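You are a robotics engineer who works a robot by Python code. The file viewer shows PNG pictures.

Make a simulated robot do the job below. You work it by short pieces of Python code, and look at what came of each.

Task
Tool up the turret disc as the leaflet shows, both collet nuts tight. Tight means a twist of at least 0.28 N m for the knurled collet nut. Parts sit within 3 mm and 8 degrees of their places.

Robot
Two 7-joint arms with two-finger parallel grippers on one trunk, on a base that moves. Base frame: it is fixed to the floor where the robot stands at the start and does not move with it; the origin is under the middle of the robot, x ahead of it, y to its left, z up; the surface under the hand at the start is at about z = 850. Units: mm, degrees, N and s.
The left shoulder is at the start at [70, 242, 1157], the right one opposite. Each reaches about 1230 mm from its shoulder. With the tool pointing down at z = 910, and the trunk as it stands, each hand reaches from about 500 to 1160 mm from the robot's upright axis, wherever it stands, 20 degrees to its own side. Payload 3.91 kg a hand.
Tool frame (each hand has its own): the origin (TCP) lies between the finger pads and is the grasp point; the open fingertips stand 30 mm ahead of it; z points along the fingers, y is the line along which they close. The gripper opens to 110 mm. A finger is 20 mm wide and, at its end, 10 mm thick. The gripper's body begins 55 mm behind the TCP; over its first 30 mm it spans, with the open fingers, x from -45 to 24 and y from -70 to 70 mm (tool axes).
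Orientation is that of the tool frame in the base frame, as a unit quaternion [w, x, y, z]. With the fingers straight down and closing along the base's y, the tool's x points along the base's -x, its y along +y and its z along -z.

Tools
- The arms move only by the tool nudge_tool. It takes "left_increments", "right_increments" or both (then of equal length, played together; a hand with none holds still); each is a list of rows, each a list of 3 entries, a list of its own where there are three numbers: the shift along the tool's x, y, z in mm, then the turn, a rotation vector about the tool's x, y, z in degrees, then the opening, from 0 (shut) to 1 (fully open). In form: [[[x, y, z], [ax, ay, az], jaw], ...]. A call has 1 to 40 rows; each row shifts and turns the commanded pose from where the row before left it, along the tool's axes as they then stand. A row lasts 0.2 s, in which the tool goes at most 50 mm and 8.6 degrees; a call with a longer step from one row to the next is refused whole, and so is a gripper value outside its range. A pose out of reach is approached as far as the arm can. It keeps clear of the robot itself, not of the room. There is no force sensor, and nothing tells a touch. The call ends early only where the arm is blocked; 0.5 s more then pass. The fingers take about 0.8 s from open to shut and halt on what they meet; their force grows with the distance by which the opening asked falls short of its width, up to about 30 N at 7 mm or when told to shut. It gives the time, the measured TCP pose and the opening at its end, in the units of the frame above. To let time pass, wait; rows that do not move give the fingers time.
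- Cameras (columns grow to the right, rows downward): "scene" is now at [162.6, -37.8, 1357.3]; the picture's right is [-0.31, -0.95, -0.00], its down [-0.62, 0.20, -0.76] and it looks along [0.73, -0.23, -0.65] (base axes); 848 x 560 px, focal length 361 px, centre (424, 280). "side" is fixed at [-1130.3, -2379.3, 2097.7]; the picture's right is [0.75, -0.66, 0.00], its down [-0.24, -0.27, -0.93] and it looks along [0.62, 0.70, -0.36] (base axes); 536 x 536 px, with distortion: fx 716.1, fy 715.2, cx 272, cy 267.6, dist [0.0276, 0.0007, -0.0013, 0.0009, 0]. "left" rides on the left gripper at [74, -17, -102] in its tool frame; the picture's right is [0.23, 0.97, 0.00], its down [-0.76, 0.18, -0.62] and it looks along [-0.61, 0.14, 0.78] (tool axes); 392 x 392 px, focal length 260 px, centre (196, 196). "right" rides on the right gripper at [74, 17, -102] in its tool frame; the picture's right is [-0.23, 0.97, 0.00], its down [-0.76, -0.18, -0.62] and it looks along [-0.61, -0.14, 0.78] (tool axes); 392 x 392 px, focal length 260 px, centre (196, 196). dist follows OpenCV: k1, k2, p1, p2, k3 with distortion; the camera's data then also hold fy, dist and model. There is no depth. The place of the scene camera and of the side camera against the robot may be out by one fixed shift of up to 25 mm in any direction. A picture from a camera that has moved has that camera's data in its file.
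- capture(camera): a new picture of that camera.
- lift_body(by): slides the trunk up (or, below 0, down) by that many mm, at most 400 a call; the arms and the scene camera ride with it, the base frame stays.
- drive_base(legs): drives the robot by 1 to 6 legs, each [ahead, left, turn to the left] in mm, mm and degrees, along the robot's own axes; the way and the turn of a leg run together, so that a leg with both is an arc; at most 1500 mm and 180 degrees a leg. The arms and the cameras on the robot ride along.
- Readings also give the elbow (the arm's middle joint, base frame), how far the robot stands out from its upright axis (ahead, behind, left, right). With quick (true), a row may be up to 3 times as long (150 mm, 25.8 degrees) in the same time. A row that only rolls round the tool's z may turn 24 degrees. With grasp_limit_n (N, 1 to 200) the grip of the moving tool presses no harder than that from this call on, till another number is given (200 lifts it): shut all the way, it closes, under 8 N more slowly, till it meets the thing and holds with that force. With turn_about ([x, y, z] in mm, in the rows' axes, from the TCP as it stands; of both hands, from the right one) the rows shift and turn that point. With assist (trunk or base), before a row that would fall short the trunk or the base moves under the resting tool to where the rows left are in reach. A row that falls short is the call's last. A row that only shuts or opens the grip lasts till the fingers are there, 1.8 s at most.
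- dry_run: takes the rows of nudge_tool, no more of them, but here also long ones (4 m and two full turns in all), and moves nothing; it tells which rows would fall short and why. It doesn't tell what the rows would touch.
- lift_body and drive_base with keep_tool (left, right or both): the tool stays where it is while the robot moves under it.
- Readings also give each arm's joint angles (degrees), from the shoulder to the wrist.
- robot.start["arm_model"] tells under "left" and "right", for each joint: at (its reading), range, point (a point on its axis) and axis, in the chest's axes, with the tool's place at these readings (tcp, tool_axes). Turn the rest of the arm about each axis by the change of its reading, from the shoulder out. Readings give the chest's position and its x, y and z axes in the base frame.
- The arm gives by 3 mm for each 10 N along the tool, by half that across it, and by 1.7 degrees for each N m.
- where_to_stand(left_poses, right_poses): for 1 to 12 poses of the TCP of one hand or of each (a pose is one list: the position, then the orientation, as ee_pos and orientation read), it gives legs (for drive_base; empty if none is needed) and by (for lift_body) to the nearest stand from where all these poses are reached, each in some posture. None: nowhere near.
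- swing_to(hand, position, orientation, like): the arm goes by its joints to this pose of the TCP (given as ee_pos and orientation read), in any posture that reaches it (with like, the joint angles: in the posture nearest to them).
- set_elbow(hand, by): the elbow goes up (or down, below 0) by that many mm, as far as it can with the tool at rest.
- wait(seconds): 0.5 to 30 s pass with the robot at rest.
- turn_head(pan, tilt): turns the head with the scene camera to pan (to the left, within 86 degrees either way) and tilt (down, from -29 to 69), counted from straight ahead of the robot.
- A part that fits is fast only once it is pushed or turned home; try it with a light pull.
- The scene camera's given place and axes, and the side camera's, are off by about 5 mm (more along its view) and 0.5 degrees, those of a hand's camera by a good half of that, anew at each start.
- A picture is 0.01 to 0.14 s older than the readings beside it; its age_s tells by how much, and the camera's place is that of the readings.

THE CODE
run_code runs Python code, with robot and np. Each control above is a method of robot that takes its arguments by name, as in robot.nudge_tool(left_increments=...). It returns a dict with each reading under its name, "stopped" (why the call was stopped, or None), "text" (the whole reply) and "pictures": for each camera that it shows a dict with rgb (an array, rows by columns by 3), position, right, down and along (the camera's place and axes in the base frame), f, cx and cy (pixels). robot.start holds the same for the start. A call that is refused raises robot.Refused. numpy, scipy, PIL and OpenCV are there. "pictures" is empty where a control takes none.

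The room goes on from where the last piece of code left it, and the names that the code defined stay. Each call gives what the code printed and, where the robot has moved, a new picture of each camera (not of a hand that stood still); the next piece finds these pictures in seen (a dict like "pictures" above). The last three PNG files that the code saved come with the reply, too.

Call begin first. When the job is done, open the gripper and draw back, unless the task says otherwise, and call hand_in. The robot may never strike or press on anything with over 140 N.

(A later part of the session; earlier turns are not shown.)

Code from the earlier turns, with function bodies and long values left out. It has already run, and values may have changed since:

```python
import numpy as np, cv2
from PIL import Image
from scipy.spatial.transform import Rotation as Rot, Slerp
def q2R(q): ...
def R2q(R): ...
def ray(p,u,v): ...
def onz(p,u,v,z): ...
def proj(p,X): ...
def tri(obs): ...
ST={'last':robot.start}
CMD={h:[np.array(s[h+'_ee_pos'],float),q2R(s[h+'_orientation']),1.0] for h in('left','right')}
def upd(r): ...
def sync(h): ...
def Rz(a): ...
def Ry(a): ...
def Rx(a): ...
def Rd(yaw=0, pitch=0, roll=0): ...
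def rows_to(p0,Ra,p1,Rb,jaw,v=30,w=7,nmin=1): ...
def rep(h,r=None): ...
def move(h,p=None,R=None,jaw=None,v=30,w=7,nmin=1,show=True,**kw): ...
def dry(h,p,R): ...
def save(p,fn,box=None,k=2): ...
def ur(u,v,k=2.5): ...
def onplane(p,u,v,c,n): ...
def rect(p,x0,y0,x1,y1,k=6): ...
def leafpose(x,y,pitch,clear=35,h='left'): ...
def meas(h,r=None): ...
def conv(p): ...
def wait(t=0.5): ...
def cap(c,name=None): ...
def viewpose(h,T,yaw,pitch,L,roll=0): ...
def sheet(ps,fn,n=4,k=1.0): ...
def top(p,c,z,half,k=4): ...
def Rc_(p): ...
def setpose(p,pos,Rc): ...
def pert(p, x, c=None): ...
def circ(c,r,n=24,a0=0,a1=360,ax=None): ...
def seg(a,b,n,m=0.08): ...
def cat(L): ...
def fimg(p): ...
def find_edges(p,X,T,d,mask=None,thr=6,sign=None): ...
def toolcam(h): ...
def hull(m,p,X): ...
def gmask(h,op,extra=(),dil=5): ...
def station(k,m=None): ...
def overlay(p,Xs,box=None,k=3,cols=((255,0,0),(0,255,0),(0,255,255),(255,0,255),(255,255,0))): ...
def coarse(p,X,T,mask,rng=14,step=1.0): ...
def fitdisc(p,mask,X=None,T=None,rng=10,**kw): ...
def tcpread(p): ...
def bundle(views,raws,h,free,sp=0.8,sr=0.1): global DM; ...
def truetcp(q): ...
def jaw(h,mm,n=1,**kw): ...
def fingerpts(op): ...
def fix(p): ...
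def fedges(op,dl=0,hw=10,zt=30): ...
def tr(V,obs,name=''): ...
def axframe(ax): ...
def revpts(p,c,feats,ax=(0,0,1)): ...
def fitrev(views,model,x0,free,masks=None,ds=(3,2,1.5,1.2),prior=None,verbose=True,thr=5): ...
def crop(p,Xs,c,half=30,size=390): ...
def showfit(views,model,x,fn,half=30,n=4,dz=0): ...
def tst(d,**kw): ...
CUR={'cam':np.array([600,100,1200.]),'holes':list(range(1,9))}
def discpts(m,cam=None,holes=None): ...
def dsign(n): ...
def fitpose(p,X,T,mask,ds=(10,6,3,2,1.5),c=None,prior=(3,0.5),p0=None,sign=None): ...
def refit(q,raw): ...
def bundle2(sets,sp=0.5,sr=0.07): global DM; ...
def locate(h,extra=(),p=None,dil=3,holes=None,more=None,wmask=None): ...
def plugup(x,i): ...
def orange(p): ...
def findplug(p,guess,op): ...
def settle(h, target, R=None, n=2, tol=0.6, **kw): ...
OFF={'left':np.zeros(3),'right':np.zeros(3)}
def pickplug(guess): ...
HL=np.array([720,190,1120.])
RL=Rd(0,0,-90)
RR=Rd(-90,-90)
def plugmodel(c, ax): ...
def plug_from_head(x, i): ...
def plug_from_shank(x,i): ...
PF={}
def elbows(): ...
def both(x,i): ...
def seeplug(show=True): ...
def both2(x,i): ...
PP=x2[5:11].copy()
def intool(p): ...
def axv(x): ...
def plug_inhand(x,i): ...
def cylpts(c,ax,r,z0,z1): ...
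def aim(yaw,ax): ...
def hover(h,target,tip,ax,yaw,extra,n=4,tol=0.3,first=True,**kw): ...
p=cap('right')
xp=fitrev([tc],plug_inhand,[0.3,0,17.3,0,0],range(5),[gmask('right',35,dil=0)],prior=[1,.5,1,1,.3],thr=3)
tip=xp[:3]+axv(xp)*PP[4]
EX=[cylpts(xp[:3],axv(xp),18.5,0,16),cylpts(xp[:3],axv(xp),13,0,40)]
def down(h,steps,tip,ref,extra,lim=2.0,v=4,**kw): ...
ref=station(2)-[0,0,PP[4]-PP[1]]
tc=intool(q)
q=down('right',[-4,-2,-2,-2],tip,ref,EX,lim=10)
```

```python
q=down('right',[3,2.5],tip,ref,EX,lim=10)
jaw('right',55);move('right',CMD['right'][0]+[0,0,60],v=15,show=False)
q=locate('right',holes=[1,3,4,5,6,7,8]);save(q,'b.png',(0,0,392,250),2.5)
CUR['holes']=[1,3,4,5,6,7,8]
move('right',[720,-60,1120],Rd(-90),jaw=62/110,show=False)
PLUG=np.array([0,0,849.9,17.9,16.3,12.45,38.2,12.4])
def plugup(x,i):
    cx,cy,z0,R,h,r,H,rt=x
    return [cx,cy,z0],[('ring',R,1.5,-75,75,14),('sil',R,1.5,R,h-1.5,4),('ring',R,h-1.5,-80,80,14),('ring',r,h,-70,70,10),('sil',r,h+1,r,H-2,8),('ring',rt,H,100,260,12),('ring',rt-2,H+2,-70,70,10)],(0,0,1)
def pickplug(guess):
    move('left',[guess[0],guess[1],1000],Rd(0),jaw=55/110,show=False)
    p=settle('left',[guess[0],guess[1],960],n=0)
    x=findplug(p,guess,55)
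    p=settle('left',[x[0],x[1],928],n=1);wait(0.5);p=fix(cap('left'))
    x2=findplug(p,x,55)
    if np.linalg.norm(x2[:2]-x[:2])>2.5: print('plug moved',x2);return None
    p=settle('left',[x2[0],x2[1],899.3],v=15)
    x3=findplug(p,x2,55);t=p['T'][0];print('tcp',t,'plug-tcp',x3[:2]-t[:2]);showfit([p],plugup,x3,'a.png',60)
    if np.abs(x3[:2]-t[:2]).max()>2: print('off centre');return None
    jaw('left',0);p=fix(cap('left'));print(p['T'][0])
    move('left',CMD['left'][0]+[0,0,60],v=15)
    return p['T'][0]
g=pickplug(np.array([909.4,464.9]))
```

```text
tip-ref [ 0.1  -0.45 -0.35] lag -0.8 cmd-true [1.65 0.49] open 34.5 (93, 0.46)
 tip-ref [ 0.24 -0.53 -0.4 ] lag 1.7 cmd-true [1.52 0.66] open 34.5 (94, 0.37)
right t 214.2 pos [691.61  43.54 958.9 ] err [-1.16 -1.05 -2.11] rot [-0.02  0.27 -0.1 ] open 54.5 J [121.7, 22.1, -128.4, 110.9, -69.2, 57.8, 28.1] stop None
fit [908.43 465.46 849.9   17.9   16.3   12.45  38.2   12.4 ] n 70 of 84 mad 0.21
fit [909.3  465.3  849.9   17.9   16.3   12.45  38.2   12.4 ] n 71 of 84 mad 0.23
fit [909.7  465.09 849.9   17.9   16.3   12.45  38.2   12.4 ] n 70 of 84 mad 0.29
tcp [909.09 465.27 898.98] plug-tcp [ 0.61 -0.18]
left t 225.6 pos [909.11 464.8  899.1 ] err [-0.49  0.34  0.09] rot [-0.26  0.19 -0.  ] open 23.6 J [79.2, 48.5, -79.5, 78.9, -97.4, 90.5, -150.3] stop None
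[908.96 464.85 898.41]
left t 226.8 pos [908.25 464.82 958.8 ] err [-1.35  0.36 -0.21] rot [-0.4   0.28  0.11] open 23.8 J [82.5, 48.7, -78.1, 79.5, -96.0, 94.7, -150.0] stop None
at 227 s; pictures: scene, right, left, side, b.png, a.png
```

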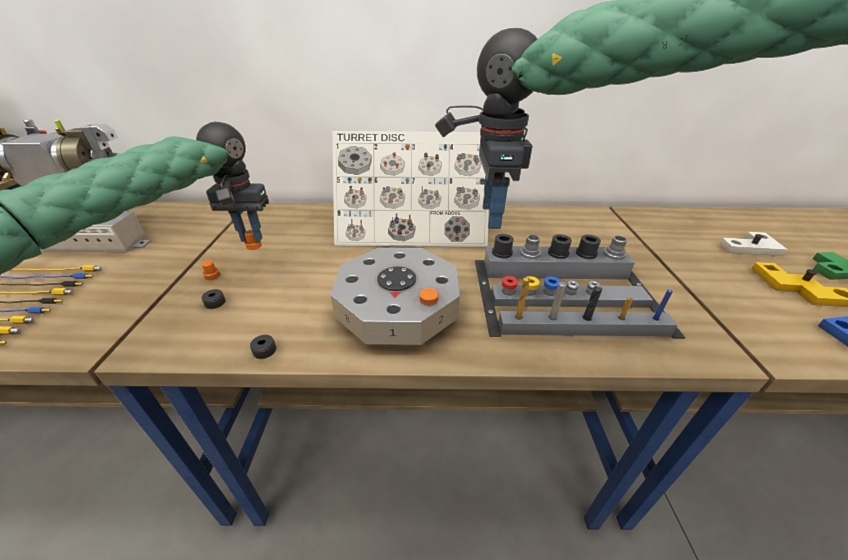

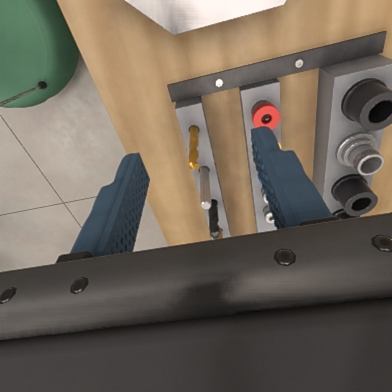

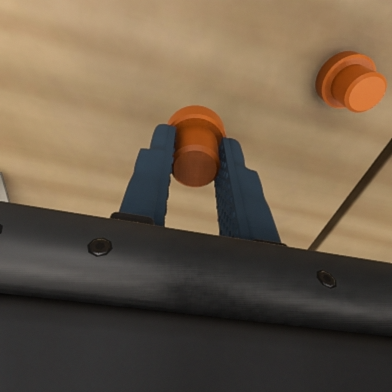

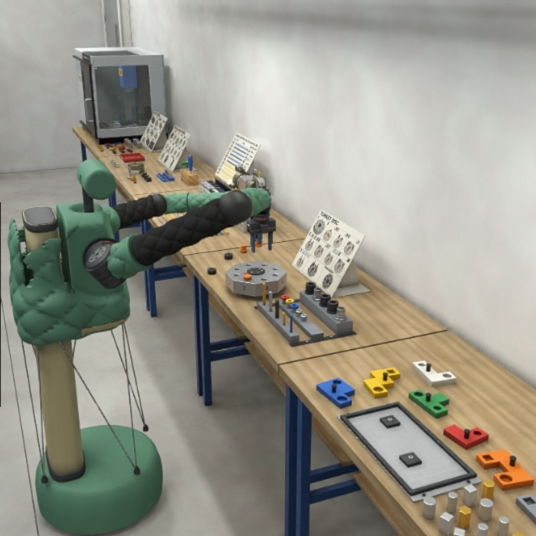

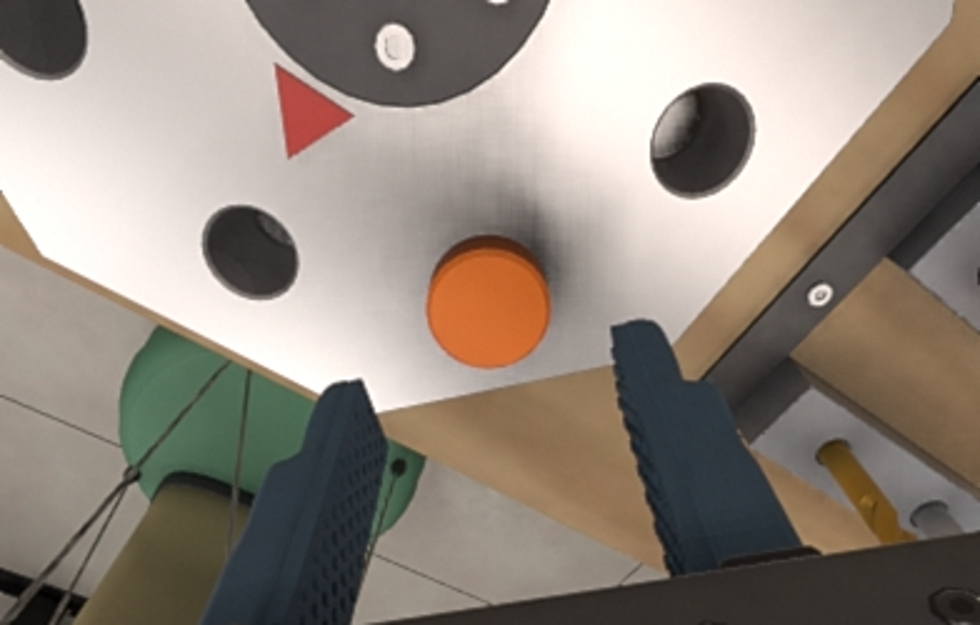

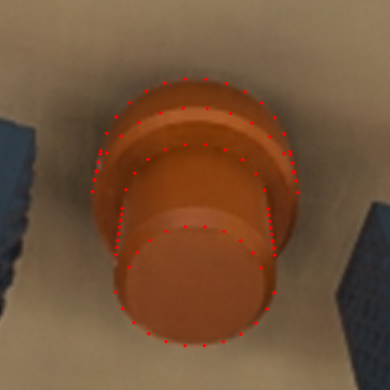

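```python
def guard(h,zmin=1080,to=1170):
    z=ST['last'][h+'_elbow'][2]
    if z<zmin: upd(robot.set_elbow(hand=h,by=float(to-z)));print('elbow',h,z,'->',ST['last'][h+'_elbow'][2])
def seeplug(show=True):
    wait(0.5);pl=fix(cap('left'));pr=fix(cap('right'));tl,Rl=pl['T']
    PF['E']=axframe(-Rl[:,2]);x0=np.r_[tl+Rl@[0,0,48.5],0,0,PP,0,0,0];M=[gmask('left',24,dil=0),gmask('right',pr['open'],dil=1)]
    x=fitrev([pl,pr],both2,x0,[0,1,2,3,4,11,12,13],M,prior=[1.5,1.5,1.5,.3,.3,.5,.5,.5],ds=(4,3,2,1.5),thr=3,verbose=False)
    if show: showfit([pl,pr],both2,x,'a.png',55)
    tr_,Rr=pr['T'];d=Rr.T@(x[:3]+x[11:14]-tr_);print('plug in right tool',d,'in left',Rl.T@(x[:3]-tl),x[3:5],x[11:])
    return x,d
WANT=np.array([0,0,17.])
def present():
    print(elbows());guard('left')
    move('left',[720,450,1100],show=False);move('left',HL,RL)
    move('right',[720,20,1120],RR);guard('right');print(elbows())
    settle('right',[720,190-48.5-30-22,1120],n=0)
    x,d=seeplug(False)
    move('right',CMD['right'][0]+CMD['right'][1]@(d-WANT-[0,0,15]),v=15,show=False)
    x,d=seeplug(False)
    move('right',CMD['right'][0]+CMD['right'][1]@(d-WANT),v=8,show=False)
    return seeplug()
x,d=present()
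```

```text
[array([ 449.88,  680.44, 1120.5 ]), array([ 443.3 , -476.86, 1420.3 ])]
left t 232.7 pos [ 720.75  189.58 1120.6 ] err [ 0.75 -0.42  0.6 ] rot [-0.13  0.31  0.28] open 23.8 J [54.9, 52.5, -47.7, 111.3, -35.4, 44.6, -152.8] stop None
right t 236.5 pos [ 720.02   19.37 1118.7 ] err [ 0.02 -0.63 -1.3 ] rot [-0.11 -0.02 -0.23] open 61.2 J [75.4, 50.7, -74.8, 112.2, -19.4, 30.7, -76.5] stop None
elbow right 1074.1 -> 1171.2
[array([368.39, 711.61, 974.6 ]), array([ 428.98, -586.38, 1171.2 ])]
plug in right tool [ 1.08  0.92 51.41] in left [-0.15 -0.22 48.37] [0.02 0.03] [ 1.06 -3.02  1.22]
plug in right tool [ 0.71  0.11 33.86] in left [-0.15 -0.19 48.35] [ 0.04 -0.01] [ 1.6  -1.71  0.23]
plug in right tool [ 0.54  0.8  18.05] in left [-0.48 -0.08 49.41] [-0.08  0.17] [ 0.88 -0.12 -0.2 ]
at 244 s; pictures: scene, right, left, side, a.png
```

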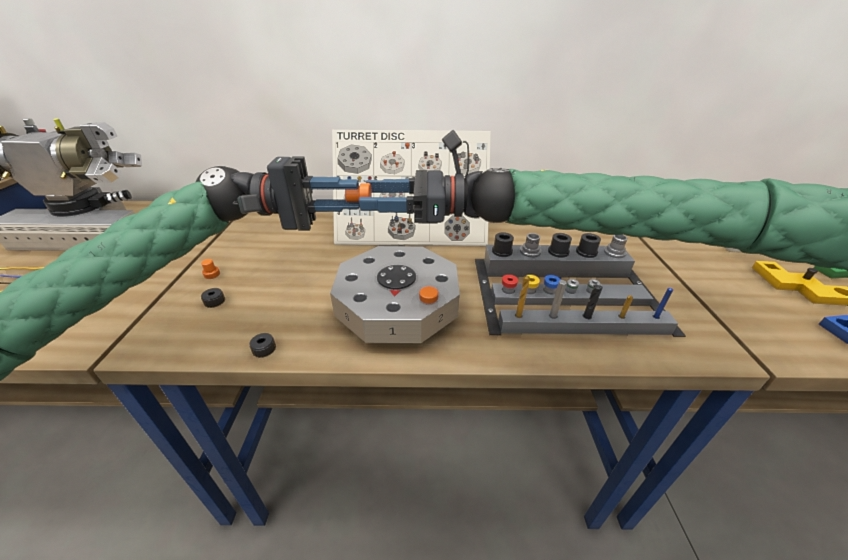

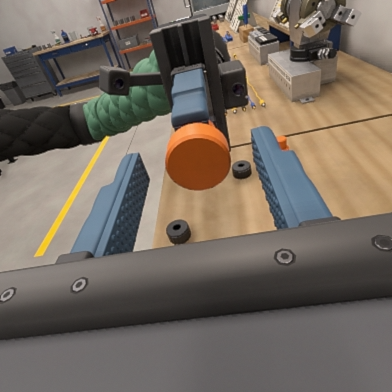

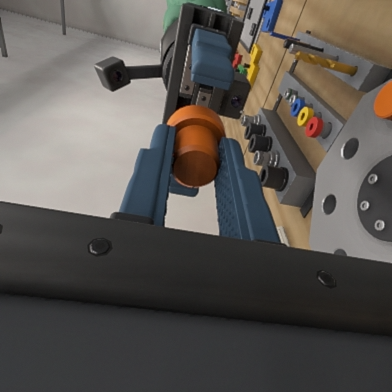

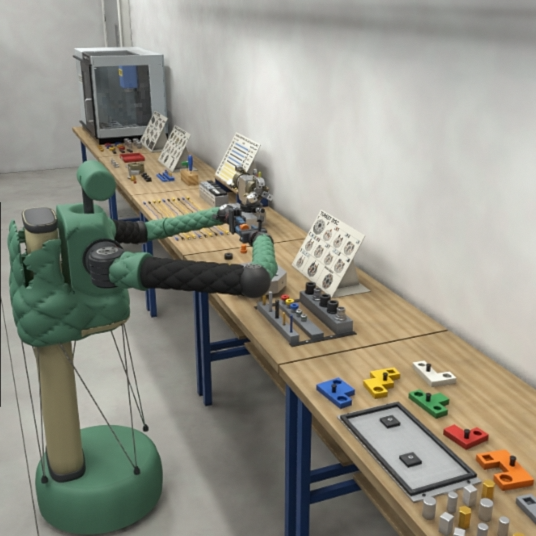

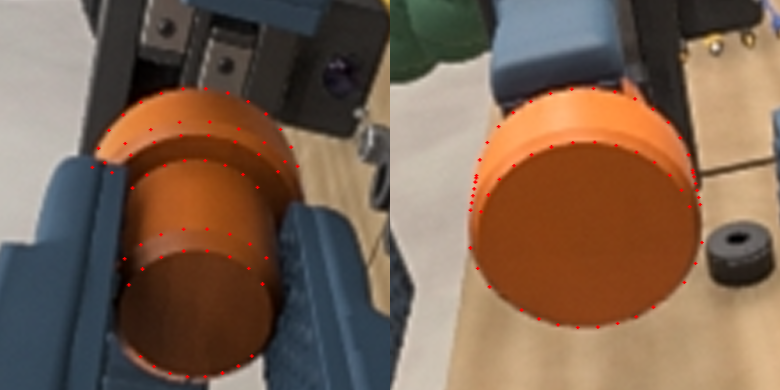

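```python
def takeover(d):
    move('right',CMD['right'][0]+CMD['right'][1]@((d-WANT)*0.8),v=8,show=False)
    jaw('right',0);jaw('left',60)
    move('left',CMD['left'][0]+[0,70,0],v=20,show=False)
    move('left',[740,330,1120],Rd(0,0,-50),show=False);guard('left',1120,1180)
    move('left',[760,450,1080],Rd(0),show=False)
    move('right',[720,60,1100],Rd(-90),show=False);print(elbows())
def plugover(k,yaw):
    global xp,tip,EX
    move('right',station(k)+[0,0,120],Rd(yaw),show=False)
    p=cap('right');tc=intool(p)
    xp=fitrev([tc],plug_inhand,[0,0,17.3,0,0],range(5),[gmask('right',35,dil=0)],prior=[1,.5,1,1,.3],thr=3)
    showfit([tc],plug_inhand,xp,'a.png',50)
    tip=xp[:3]+axv(xp)*PP[4];EX=[cylpts(xp[:3],axv(xp),18.5,0,16),cylpts(xp[:3],axv(xp),13,0,40)];print(tip)
    q=hover('right',station(k)+[0,0,4],tip,axv(xp),yaw,EX,n=3,tol=0.5)
    Image.fromarray(overlay(q,[q['X']],(0,0,392,250),3)).save('b.png');return q
takeover(d);q=plugover(5,0)
```

```text
right t 245.0 pos [ 721.26  124.82 1120.9 ] err [-1.65 -0.89 -2.82] rot [-0.24  0.08 -0.23] open 34.4 J [91.8, 41.5, -95.1, 110.4, 9.7, 21.4, -101.0] stop None
left t 245.8 pos [ 721.46  191.2  1121.7 ] err [1.46 1.2  1.7 ] rot [-0.2   0.21 -0.14] open 59.5 J [55.1, 52.5, -47.8, 111.1, -35.1, 45.1, -153.1] stop None
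elbow left 1089.6 -> 1174.6
[array([ 358.03,  752.77, 1215.5 ]), array([ 427.91, -269.99, 1557.  ])]
fit [-0.27  0.16 17.39 -0.25 -0.68] n 48 of 52 mad 0.19
[-0.44 -0.32 57.73]
 tip err [-0.25 -0.56 -0.34] tilt [ 0.04 -0.06  0.11] (92, 0.36) read-true [ 0.66  0.   -0.33]
 tip err [-0.63 -0.86  0.11] tilt [ 0.05 -0.12  0.07] (93, 0.43) read-true [ 0.7  -0.02 -0.47]
 tip err [ 0.35 -0.16 -1.2 ] tilt [ 0.04 -0.08  0.07] (92, 0.31) read-true [-0.34  0.74 -0.22]
 tip err [0.13 0.68 0.14] tilt [ 0.03 -0.07  0.11] (93, 0.3) read-true [ 0.07  0.23 -0.15]
at 261 s; pictures: scene, right, left, side, a.png, b.png
```

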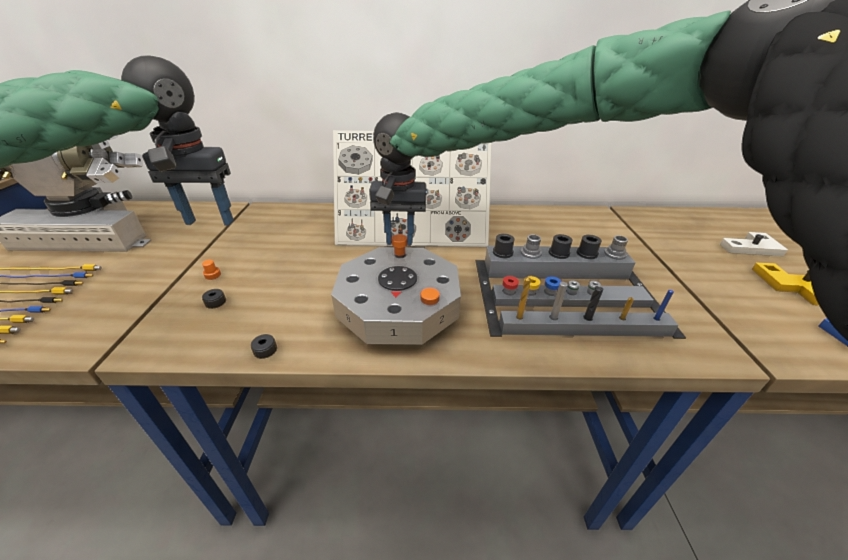

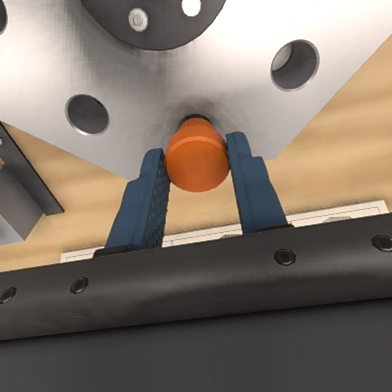

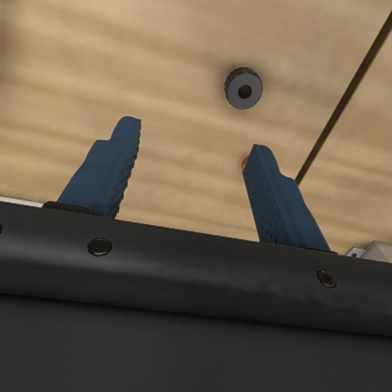

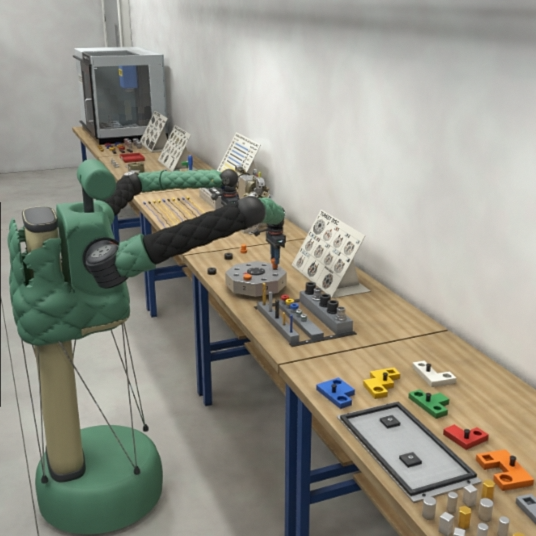

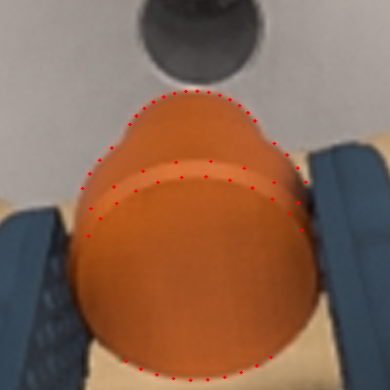

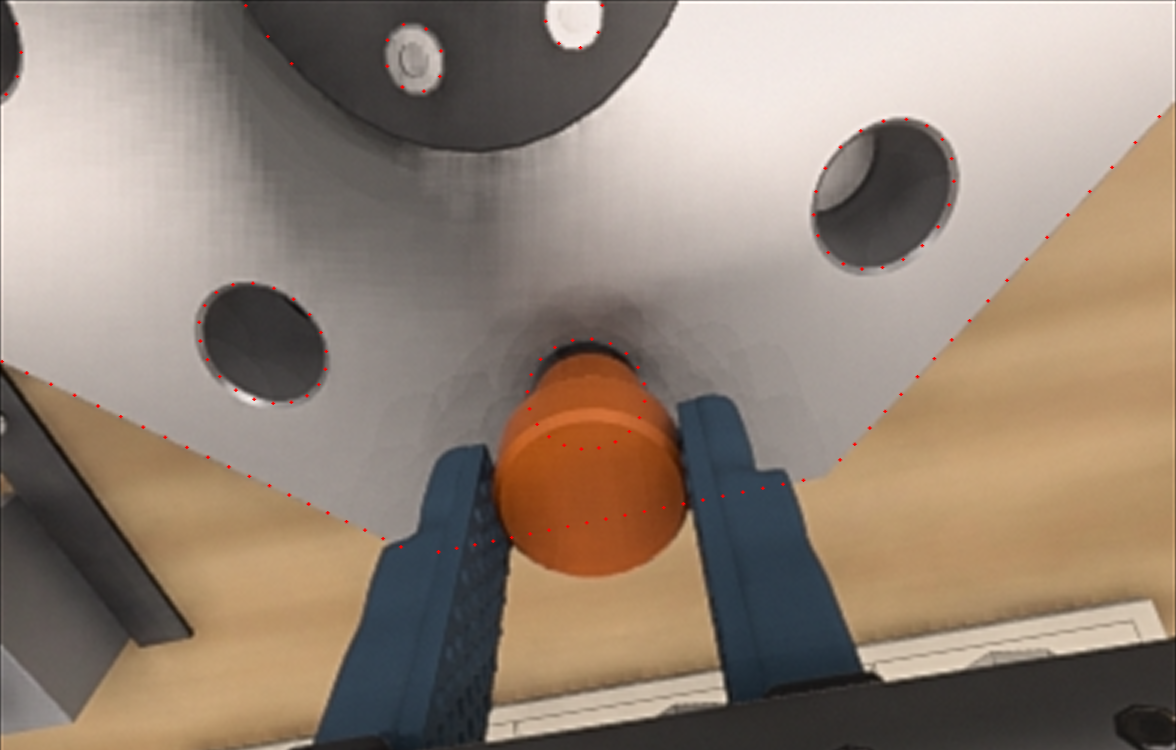

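```python
def hover(h,target,tip,ax,yaw,extra,n=4,tol=0.3,first=True,nmin=1,**kw):
    R=aim(yaw,ax)
    if first: move(h,target-R@tip+OFF[h],R,show=False,v=15)
    D=[]
    for i in range(n+1):
        q=locate(h,extra,**kw);t,Rt=q['true'];e=t+Rt@tip-target
        er=Rot.from_matrix(Rt@R.T).as_rotvec(degrees=True);D.append(t+Rt@tip-CMD[h][0]-CMD[h][1]@tip)
        print(' tip err',e,'tilt',er,q['fit'],'read-true',q['T'][0]-t)
        if (i>=nmin and np.abs(e[:2]).max()<tol and abs(e[2])<1.2 and np.abs(er[:2]).max()<0.4) or i==n: break
        Rn=CMD[h][1]
        if i==0 and np.abs(er[:2]).max()>=0.3: Rn=Rot.from_rotvec(-0.8*er,degrees=True).as_matrix()@Rn
        move(h,target-np.mean(D,0)-Rn@tip,Rn,show=False)
    q['e']=e;q['D']=np.mean(D,0);q['cmdxy']=(target-np.mean(D,0)-CMD[h][1]@tip)[:2];return q
def seat(h,q,tip,ref,extra,steps,lim=2.2,over=2.0,v=4,**kw):
    """lower by the steps, then to 'over' mm beyond ref"""
    D=q['D'];xy=q['cmdxy'];zend=(ref-D-CMD[h][1]@tip)[2]
    zs=[z for z in CMD[h][0][2]-np.cumsum(steps) if z>zend+1.5]+[zend+1,zend-over]
    for z in zs:
        move(h,[xy[0],xy[1],z],v=v,show=False);q2=locate(h,extra,**kw);t,Rt=q2['true'];dd=t+Rt@tip-CMD[h][0]-CMD[h][1]@tip-D
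        q2['rem']=t+Rt@tip-ref;q2['lag']=dd[2]
        print(' tip-ref',q2['rem'],'give',dd,'open',q2['open'],q2['fit'])
        if dd[2]>lim: print(' held back');break
    q2['D']=D;q2['cmdxy']=xy;return q2
def plugin(k,q):
    ref=station(k)-[0,0,24.2]
    q=seat('right',q,tip,ref,EX,[8,10,8])
    if abs(q['rem'][2])<1.0:
        jaw('right',55,show=False);move('right',CMD['right'][0]+[0,0,60],v=15,show=False)
        CUR['holes'].remove(k);q=locate('right');save(q,'b.png',(0,0,392,250),2.5);return True
    print('NOT SEATED');return False
q=hover('right',station(5)+[0,0,4],tip,axv(xp),0,EX,n=2,tol=0.5,first=False)
if plugin(5,q):
    move('right',[720,-60,1120],Rd(-90),jaw=62/110,show=False)
    g=pickplug(np.array([868.4,566.2]))
```

```text
tip err [0.13 0.68 0.16] tilt [ 0.03 -0.07  0.11] (93, 0.28) read-true [ 0.07  0.23 -0.17]
 tip err [-0.56  0.52 -0.35] tilt [ 0.05 -0.06  0.08] (93, 0.34) read-true [ 0.69 -0.26 -0.02]
 tip err [ 0.29 -0.16 -0.1 ] tilt [ 0.06 -0.01  0.03] (93, 0.29) read-true [ 0.4   0.25 -0.15]
 tip-ref [ 0.01  0.13 20.68] give [0.01 0.13 0.51] open 34.3 (86, 0.38)
 tip-ref [ 0.27 -0.36 10.03] give [ 0.27 -0.36 -0.14] open 34.3 (82, 0.39)
 tip-ref [0.62 0.03 2.46] give [0.62 0.03 0.29] open 34.3 (83, 0.35)
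 tip-ref [0.64 0.11 2.19] give [0.64 0.11 1.19] open 34.3 (84, 0.35)
 tip-ref [ 0.51  0.17 -0.28] give [0.51 0.17 1.72] open 34.3 (82, 0.37)
fit [867.7  566.15 849.9   17.9   16.3   12.45  38.2   12.4 ] n 67 of 84 mad 0.33
fit [866.64 565.81 849.9   17.9   16.3   12.45  38.2   12.4 ] n 74 of 84 mad 0.23
fit [867.65 565.75 849.9   17.9   16.3   12.45  38.2   12.4 ] n 72 of 84 mad 0.25
tcp [866.07 565.38 899.5 ] plug-tcp [1.57 0.37]
left t 278.5 pos [864.88 565.28 899.3 ] err [-1.62  0.35  0.04] rot [-0.23 -0.04  0.13] open 23.4 J [88.8, 57.6, -94.4, 82.0, -90.0, 83.9, -155.3] stop None
[865.17 565.67 899.67]
left t 279.8 pos [863.42 566.46 958.2 ] err [-3.08  1.54 -1.06] rot [-0.23 -0.04  0.36] open 23.4 J [92.3, 58.1, -93.3, 82.7, -88.7, 88.3, -155.2] stop None
at 280 s; pictures: scene, right, left, side, b.png, a.png
```

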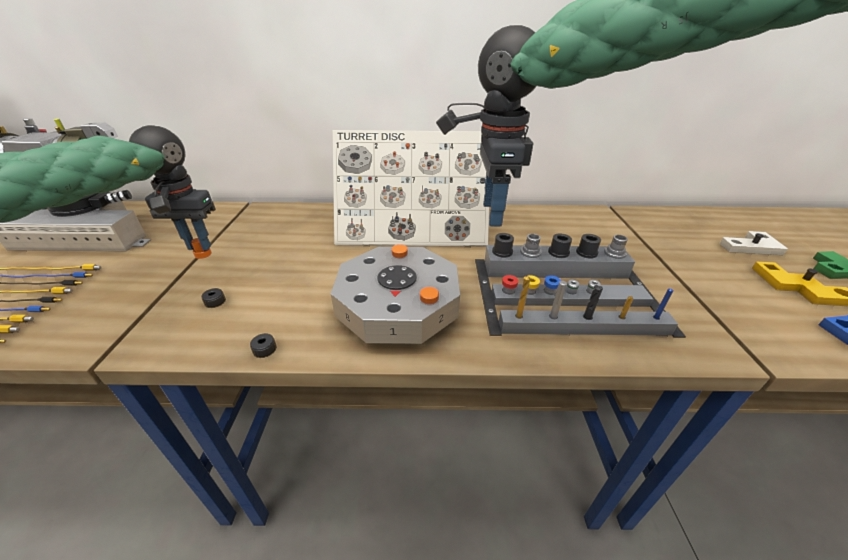

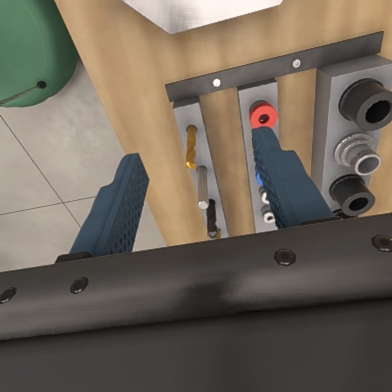

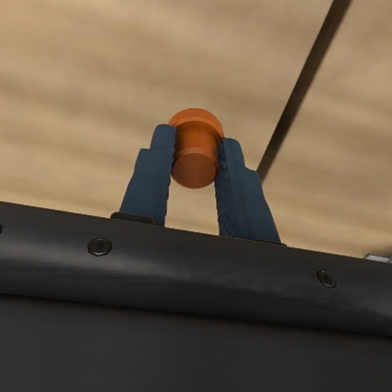

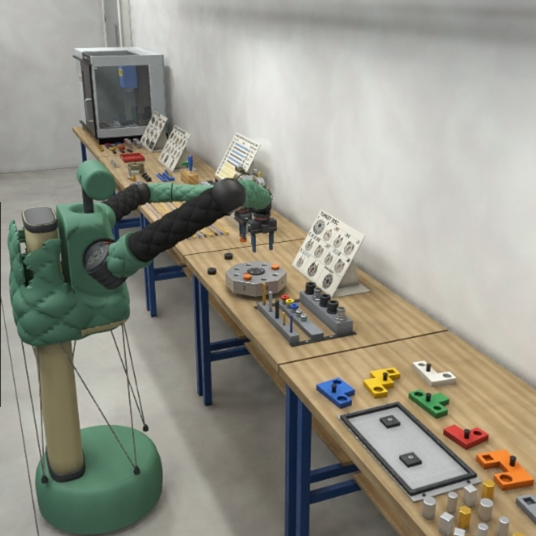

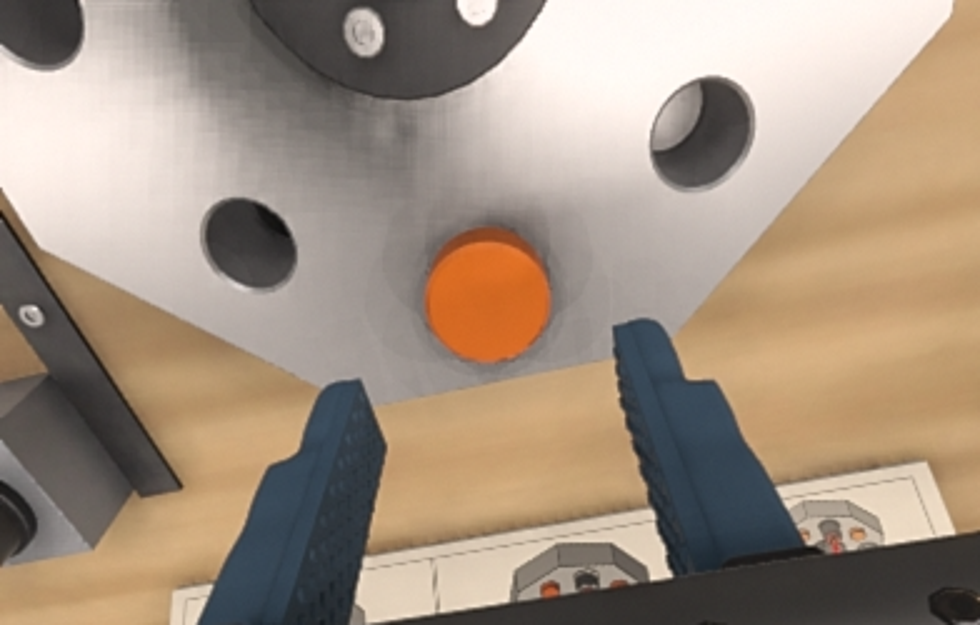

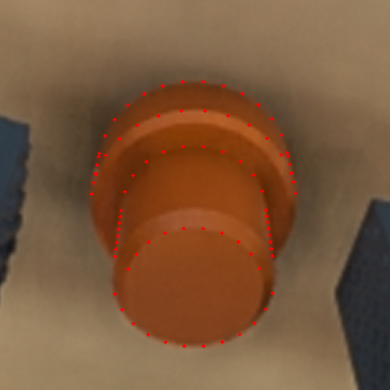

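```python
def seeplug(show=True):
    wait(0.5);pl=fix(cap('left'));pr=fix(cap('right'));tl,Rl=pl['T']
    PF['E']=axframe(-Rl[:,2]);x0=np.r_[tl+Rl@PF['inleft'],0,0,PP,0,0,0];M=[gmask('left',24,dil=0),gmask('right',pr['open'],dil=1)]
    x=fitrev([pl,pr],both2,x0,[0,1,2,3,4,11,12,13],M,prior=[1.5,1.5,1.5,.3,.3,.3,.3,.3],ds=(4,3,2,1.5),thr=3,verbose=False)
    if show: showfit([pl,pr],both2,x,'a.png',55)
    tr_,Rr=pr['T'];d=Rr.T@(x[:3]+x[11:14]-tr_);print('plug in right tool',d,'in left',Rl.T@(x[:3]-tl),x[3:5],x[11:])
    return x,d
PF['inleft']=np.array([-1.8,0,49.5])
x,d=present()
```

```text
[array([ 382.88,  739.86, 1169.  ]), array([ 431.11, -456.51, 1455.9 ])]
left t 284.8 pos [ 722.56  191.37 1121.6 ] err [2.56 1.37 1.6 ] rot [-0.27  0.12 -0.04] open 23.4 J [65.0, 56.4, -61.5, 110.9, -23.3, 41.4, -163.1] stop None
right t 288.0 pos [ 718.05   20.17 1117.4 ] err [-1.95  0.17 -2.6 ] rot [-0.58  0.02 -0.34] open 62.4 J [78.4, 51.2, -79.0, 112.3, -14.7, 30.0, -80.8] stop None
[array([ 370.01,  733.95, 1039.5 ]), array([ 427.58, -585.39, 1092.2 ])]
plug in right tool [ 3.71  7.44 51.82] in left [-1.94 -0.32 49.11] [-0.19 -0.04] [ 0.16 -0.57  0.85]
plug in right tool [-0.66 -1.75 31.87] in left [-2.07 -0.23 49.63] [-0.16  0.15] [ 0.73 -0.64  1.31]
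plug in right tool [-0.43 -0.52 16.66] in left [-2.28 -0.16 50.16] [-0.21  0.16] [ 0.14 -0.41  1.57]
at 292 s; pictures: scene, right, left, side, a.png
```

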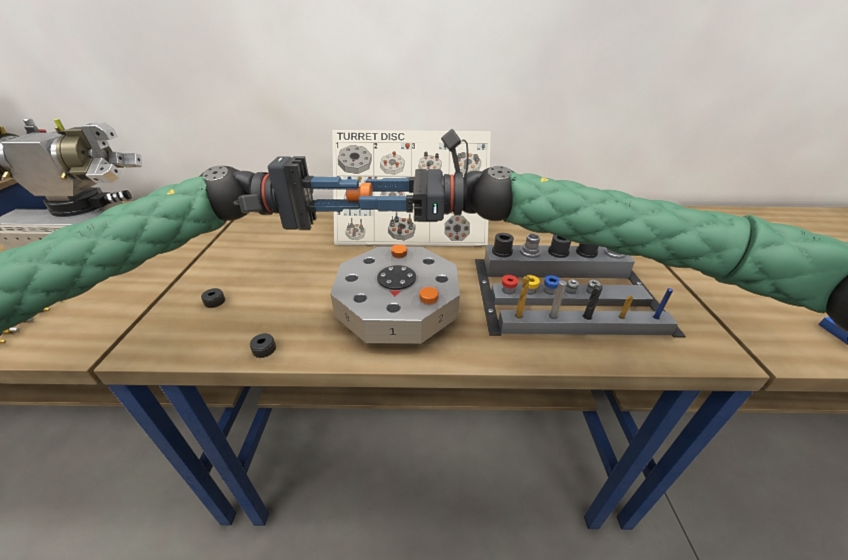

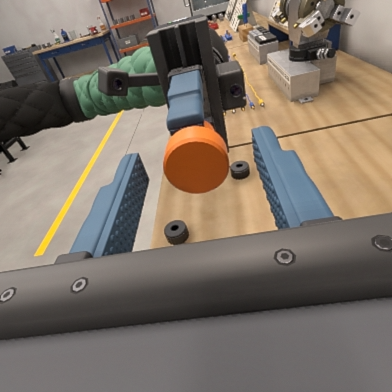

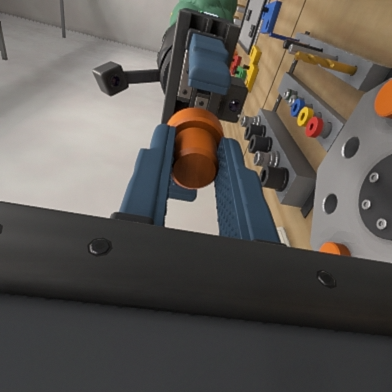

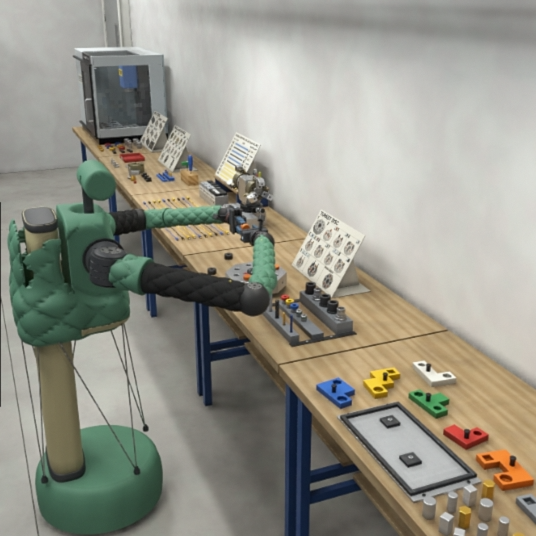

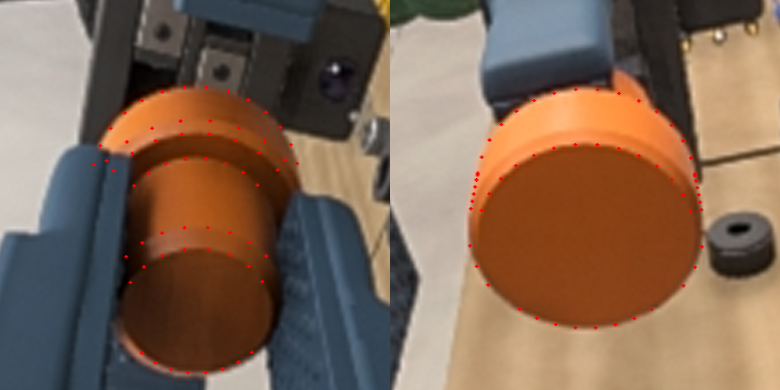

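```python
takeover(d);print(dry('right',station(8)+[0,0,120],Rd(-200)))
q=plugover(8,-200)
ok=plugin(8,q)
if ok: move('right',[720,60,1100],Rd(-90),jaw=1,show=False)
```

```text
right t 293.8 pos [ 724.77  125.07 1122.2 ] err [-1.3   1.36 -0.73] rot [-0.2   0.14 -0.16] open 34.2 J [80.8, 41.2, -81.5, 109.9, -17.3, 22.4, -78.0] stop None
left t 294.6 pos [ 723.07  190.81 1120.6 ] err [3.07 0.81 0.6 ] rot [-0.2   0.21 -0.3 ] open 60.5 J [65.0, 56.4, -61.4, 110.8, -23.3, 41.5, -163.1] stop None
elbow left 1109.9 -> 1180.4
[array([ 352.89,  754.49, 1240.4 ]), array([ 464.98, -330.95, 1496.1 ])]
every row is in reach
fit [ 1.31  0.1  16.92 -0.81 -0.16] n 49 of 52 mad 0.15
[ 0.74 -0.01 57.26]
 tip err [ 0.07  2.62 -0.93] tilt [ 0.04 -0.05  0.14] (103, 0.38) read-true [-0.51 -0.34  0.1 ]
 tip err [ 0.78 -2.23 -0.45] tilt [ 0.04 -0.    0.11] (99, 0.39) read-true [-0.71 -0.51 -0.21]
 tip err [ 0.8  -2.04 -0.69] tilt [0.02 0.01 0.12] (98, 0.39) read-true [-0.6  -0.5  -0.12]
 tip err [ 0.03 -0.99  1.22] tilt [-0.01  0.03  0.13] (101, 0.36) read-true [-0.38 -0.33  0.3 ]
 tip-ref [-0.25  0.14 20.82] give [-0.25  0.14  0.32] open 34.2 (92, 0.33)
 tip-ref [-0.06 -0.04 11.39] give [-0.06 -0.04  0.89] open 34.2 (89, 0.4)
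 tip-ref [ 0.13 -0.1   4.38] give [ 0.13 -0.1   1.87] open 34.2 (88, 0.4)
 tip-ref [ 0.31 -0.05  3.41] give [ 0.31 -0.05  2.41] open 34.2 (90, 0.38)
 held back
NOT SEATED
at 314 s; pictures: scene, right, left, side, a.png, b.png
```

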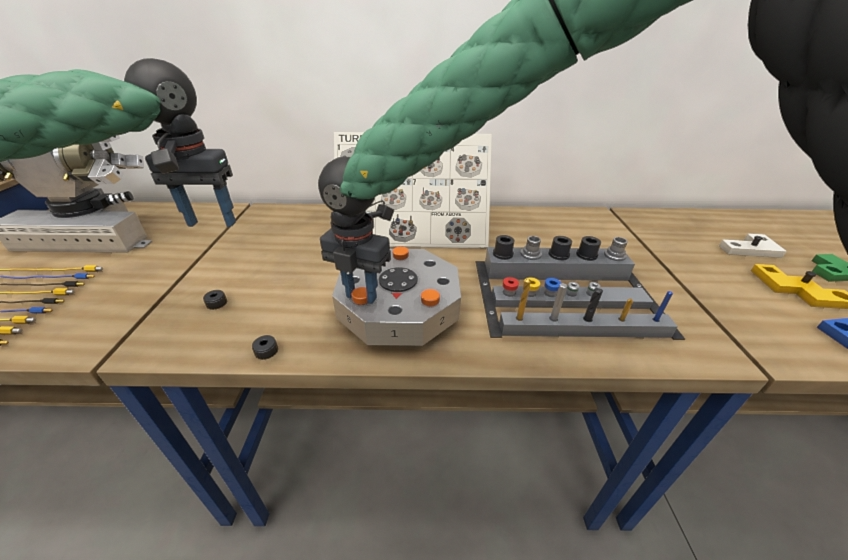

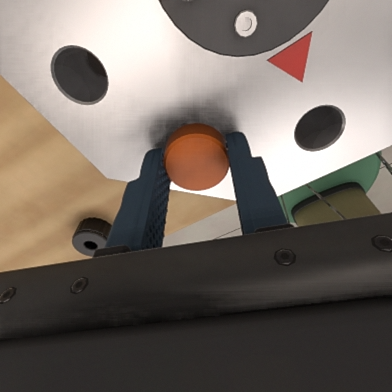

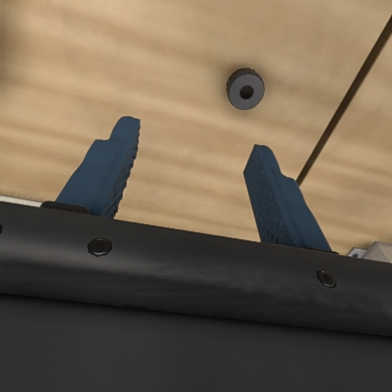

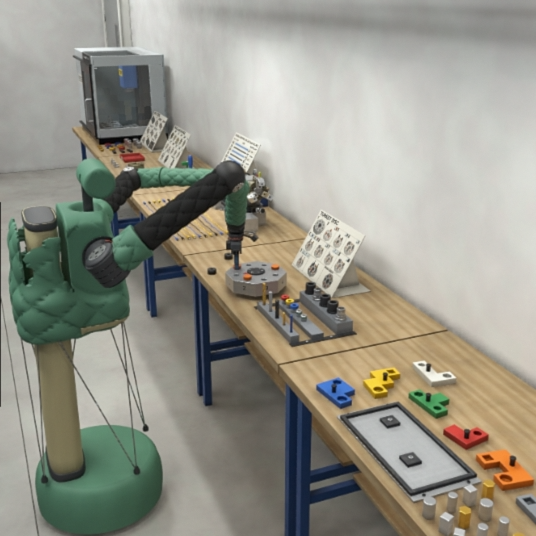

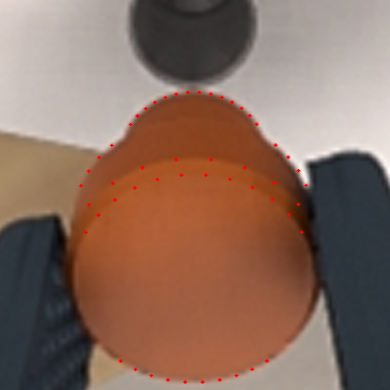

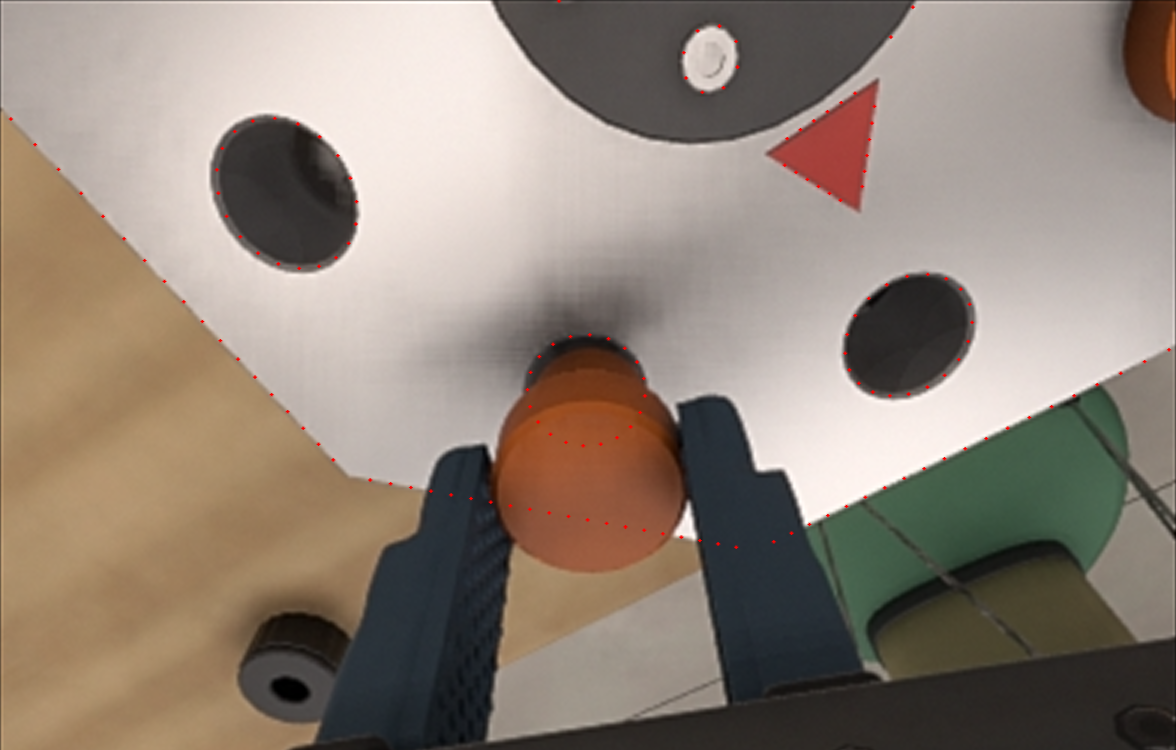

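```python
ref=station(8)-[0,0,24.2]
move('right',CMD['right'][0]+[-0.4,1.4,0],show=False)
q=down('right',[0,2,1.5],tip,ref,EX,lim=3)
```

```text
tip-ref [ 0.21 -0.03  1.26] lag -0.1 cmd-true [0.43 0.53] open 34.2 (90, 0.39)
 tip-ref [-0.07  0.02  0.55] lag 1.2 cmd-true [0.87 0.37] open 34.2 (90, 0.35)
 tip-ref [0.15 0.37 0.6 ] lag 2.8 cmd-true [ 0.58 -0.08] open 34.2 (91, 0.38)
at 316 s; pictures: scene, side
```

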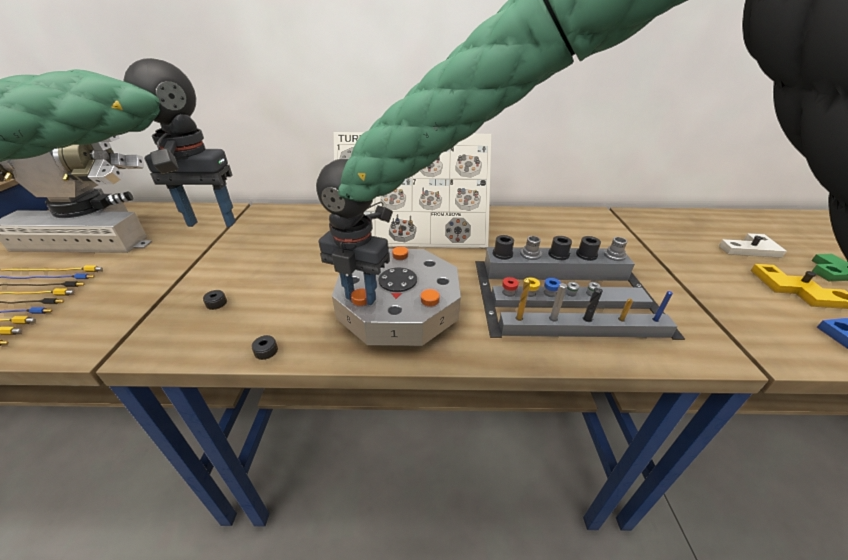

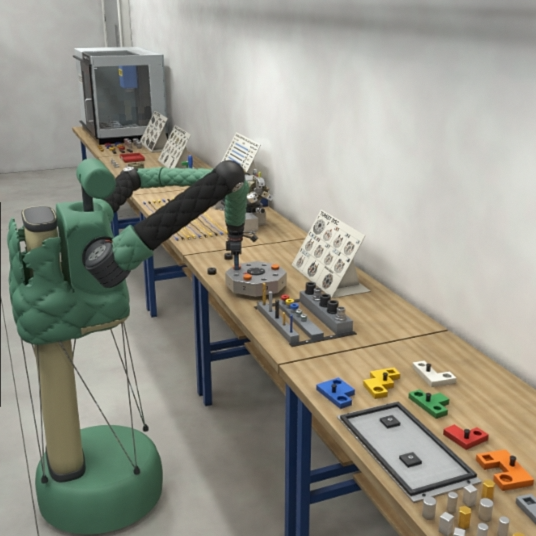

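```python
move('right',CMD['right'][0]+[0,0,2],show=False)
jaw('right',55,show=False);move('right',CMD['right'][0]+[0,0,60],v=15,show=False);CUR['holes'].remove(8)
move('right',[720,60,1080],Rd(-90),jaw=1,show=False)
HV=[]
for p_,yaw,pt in [([895,-110,1020],-90,0),([895,-250,1020],-90,0),([895,-340,1020],-90,0),([880,-380,1020],0,0),([880,-240,1020],0,0),([880,-160,1020],0,0),([850,-180,1020],0,25),([850,-370,1020],0,25)]:
    move('right',p_,Rd(yaw,pt),show=False);wait(0.5);HV.append(fix(cap('right')))
move('right',[850,-200,1080],Rd(-90),show=False);print(elbows())
sheet(HV,'a.png',3,1.3)
```

```text
[array([ 354.1 ,  756.18, 1233.5 ]), array([ 453.47, -523.59, 1327.7 ])]
at 344 s; pictures: scene, right, side, a.png
```

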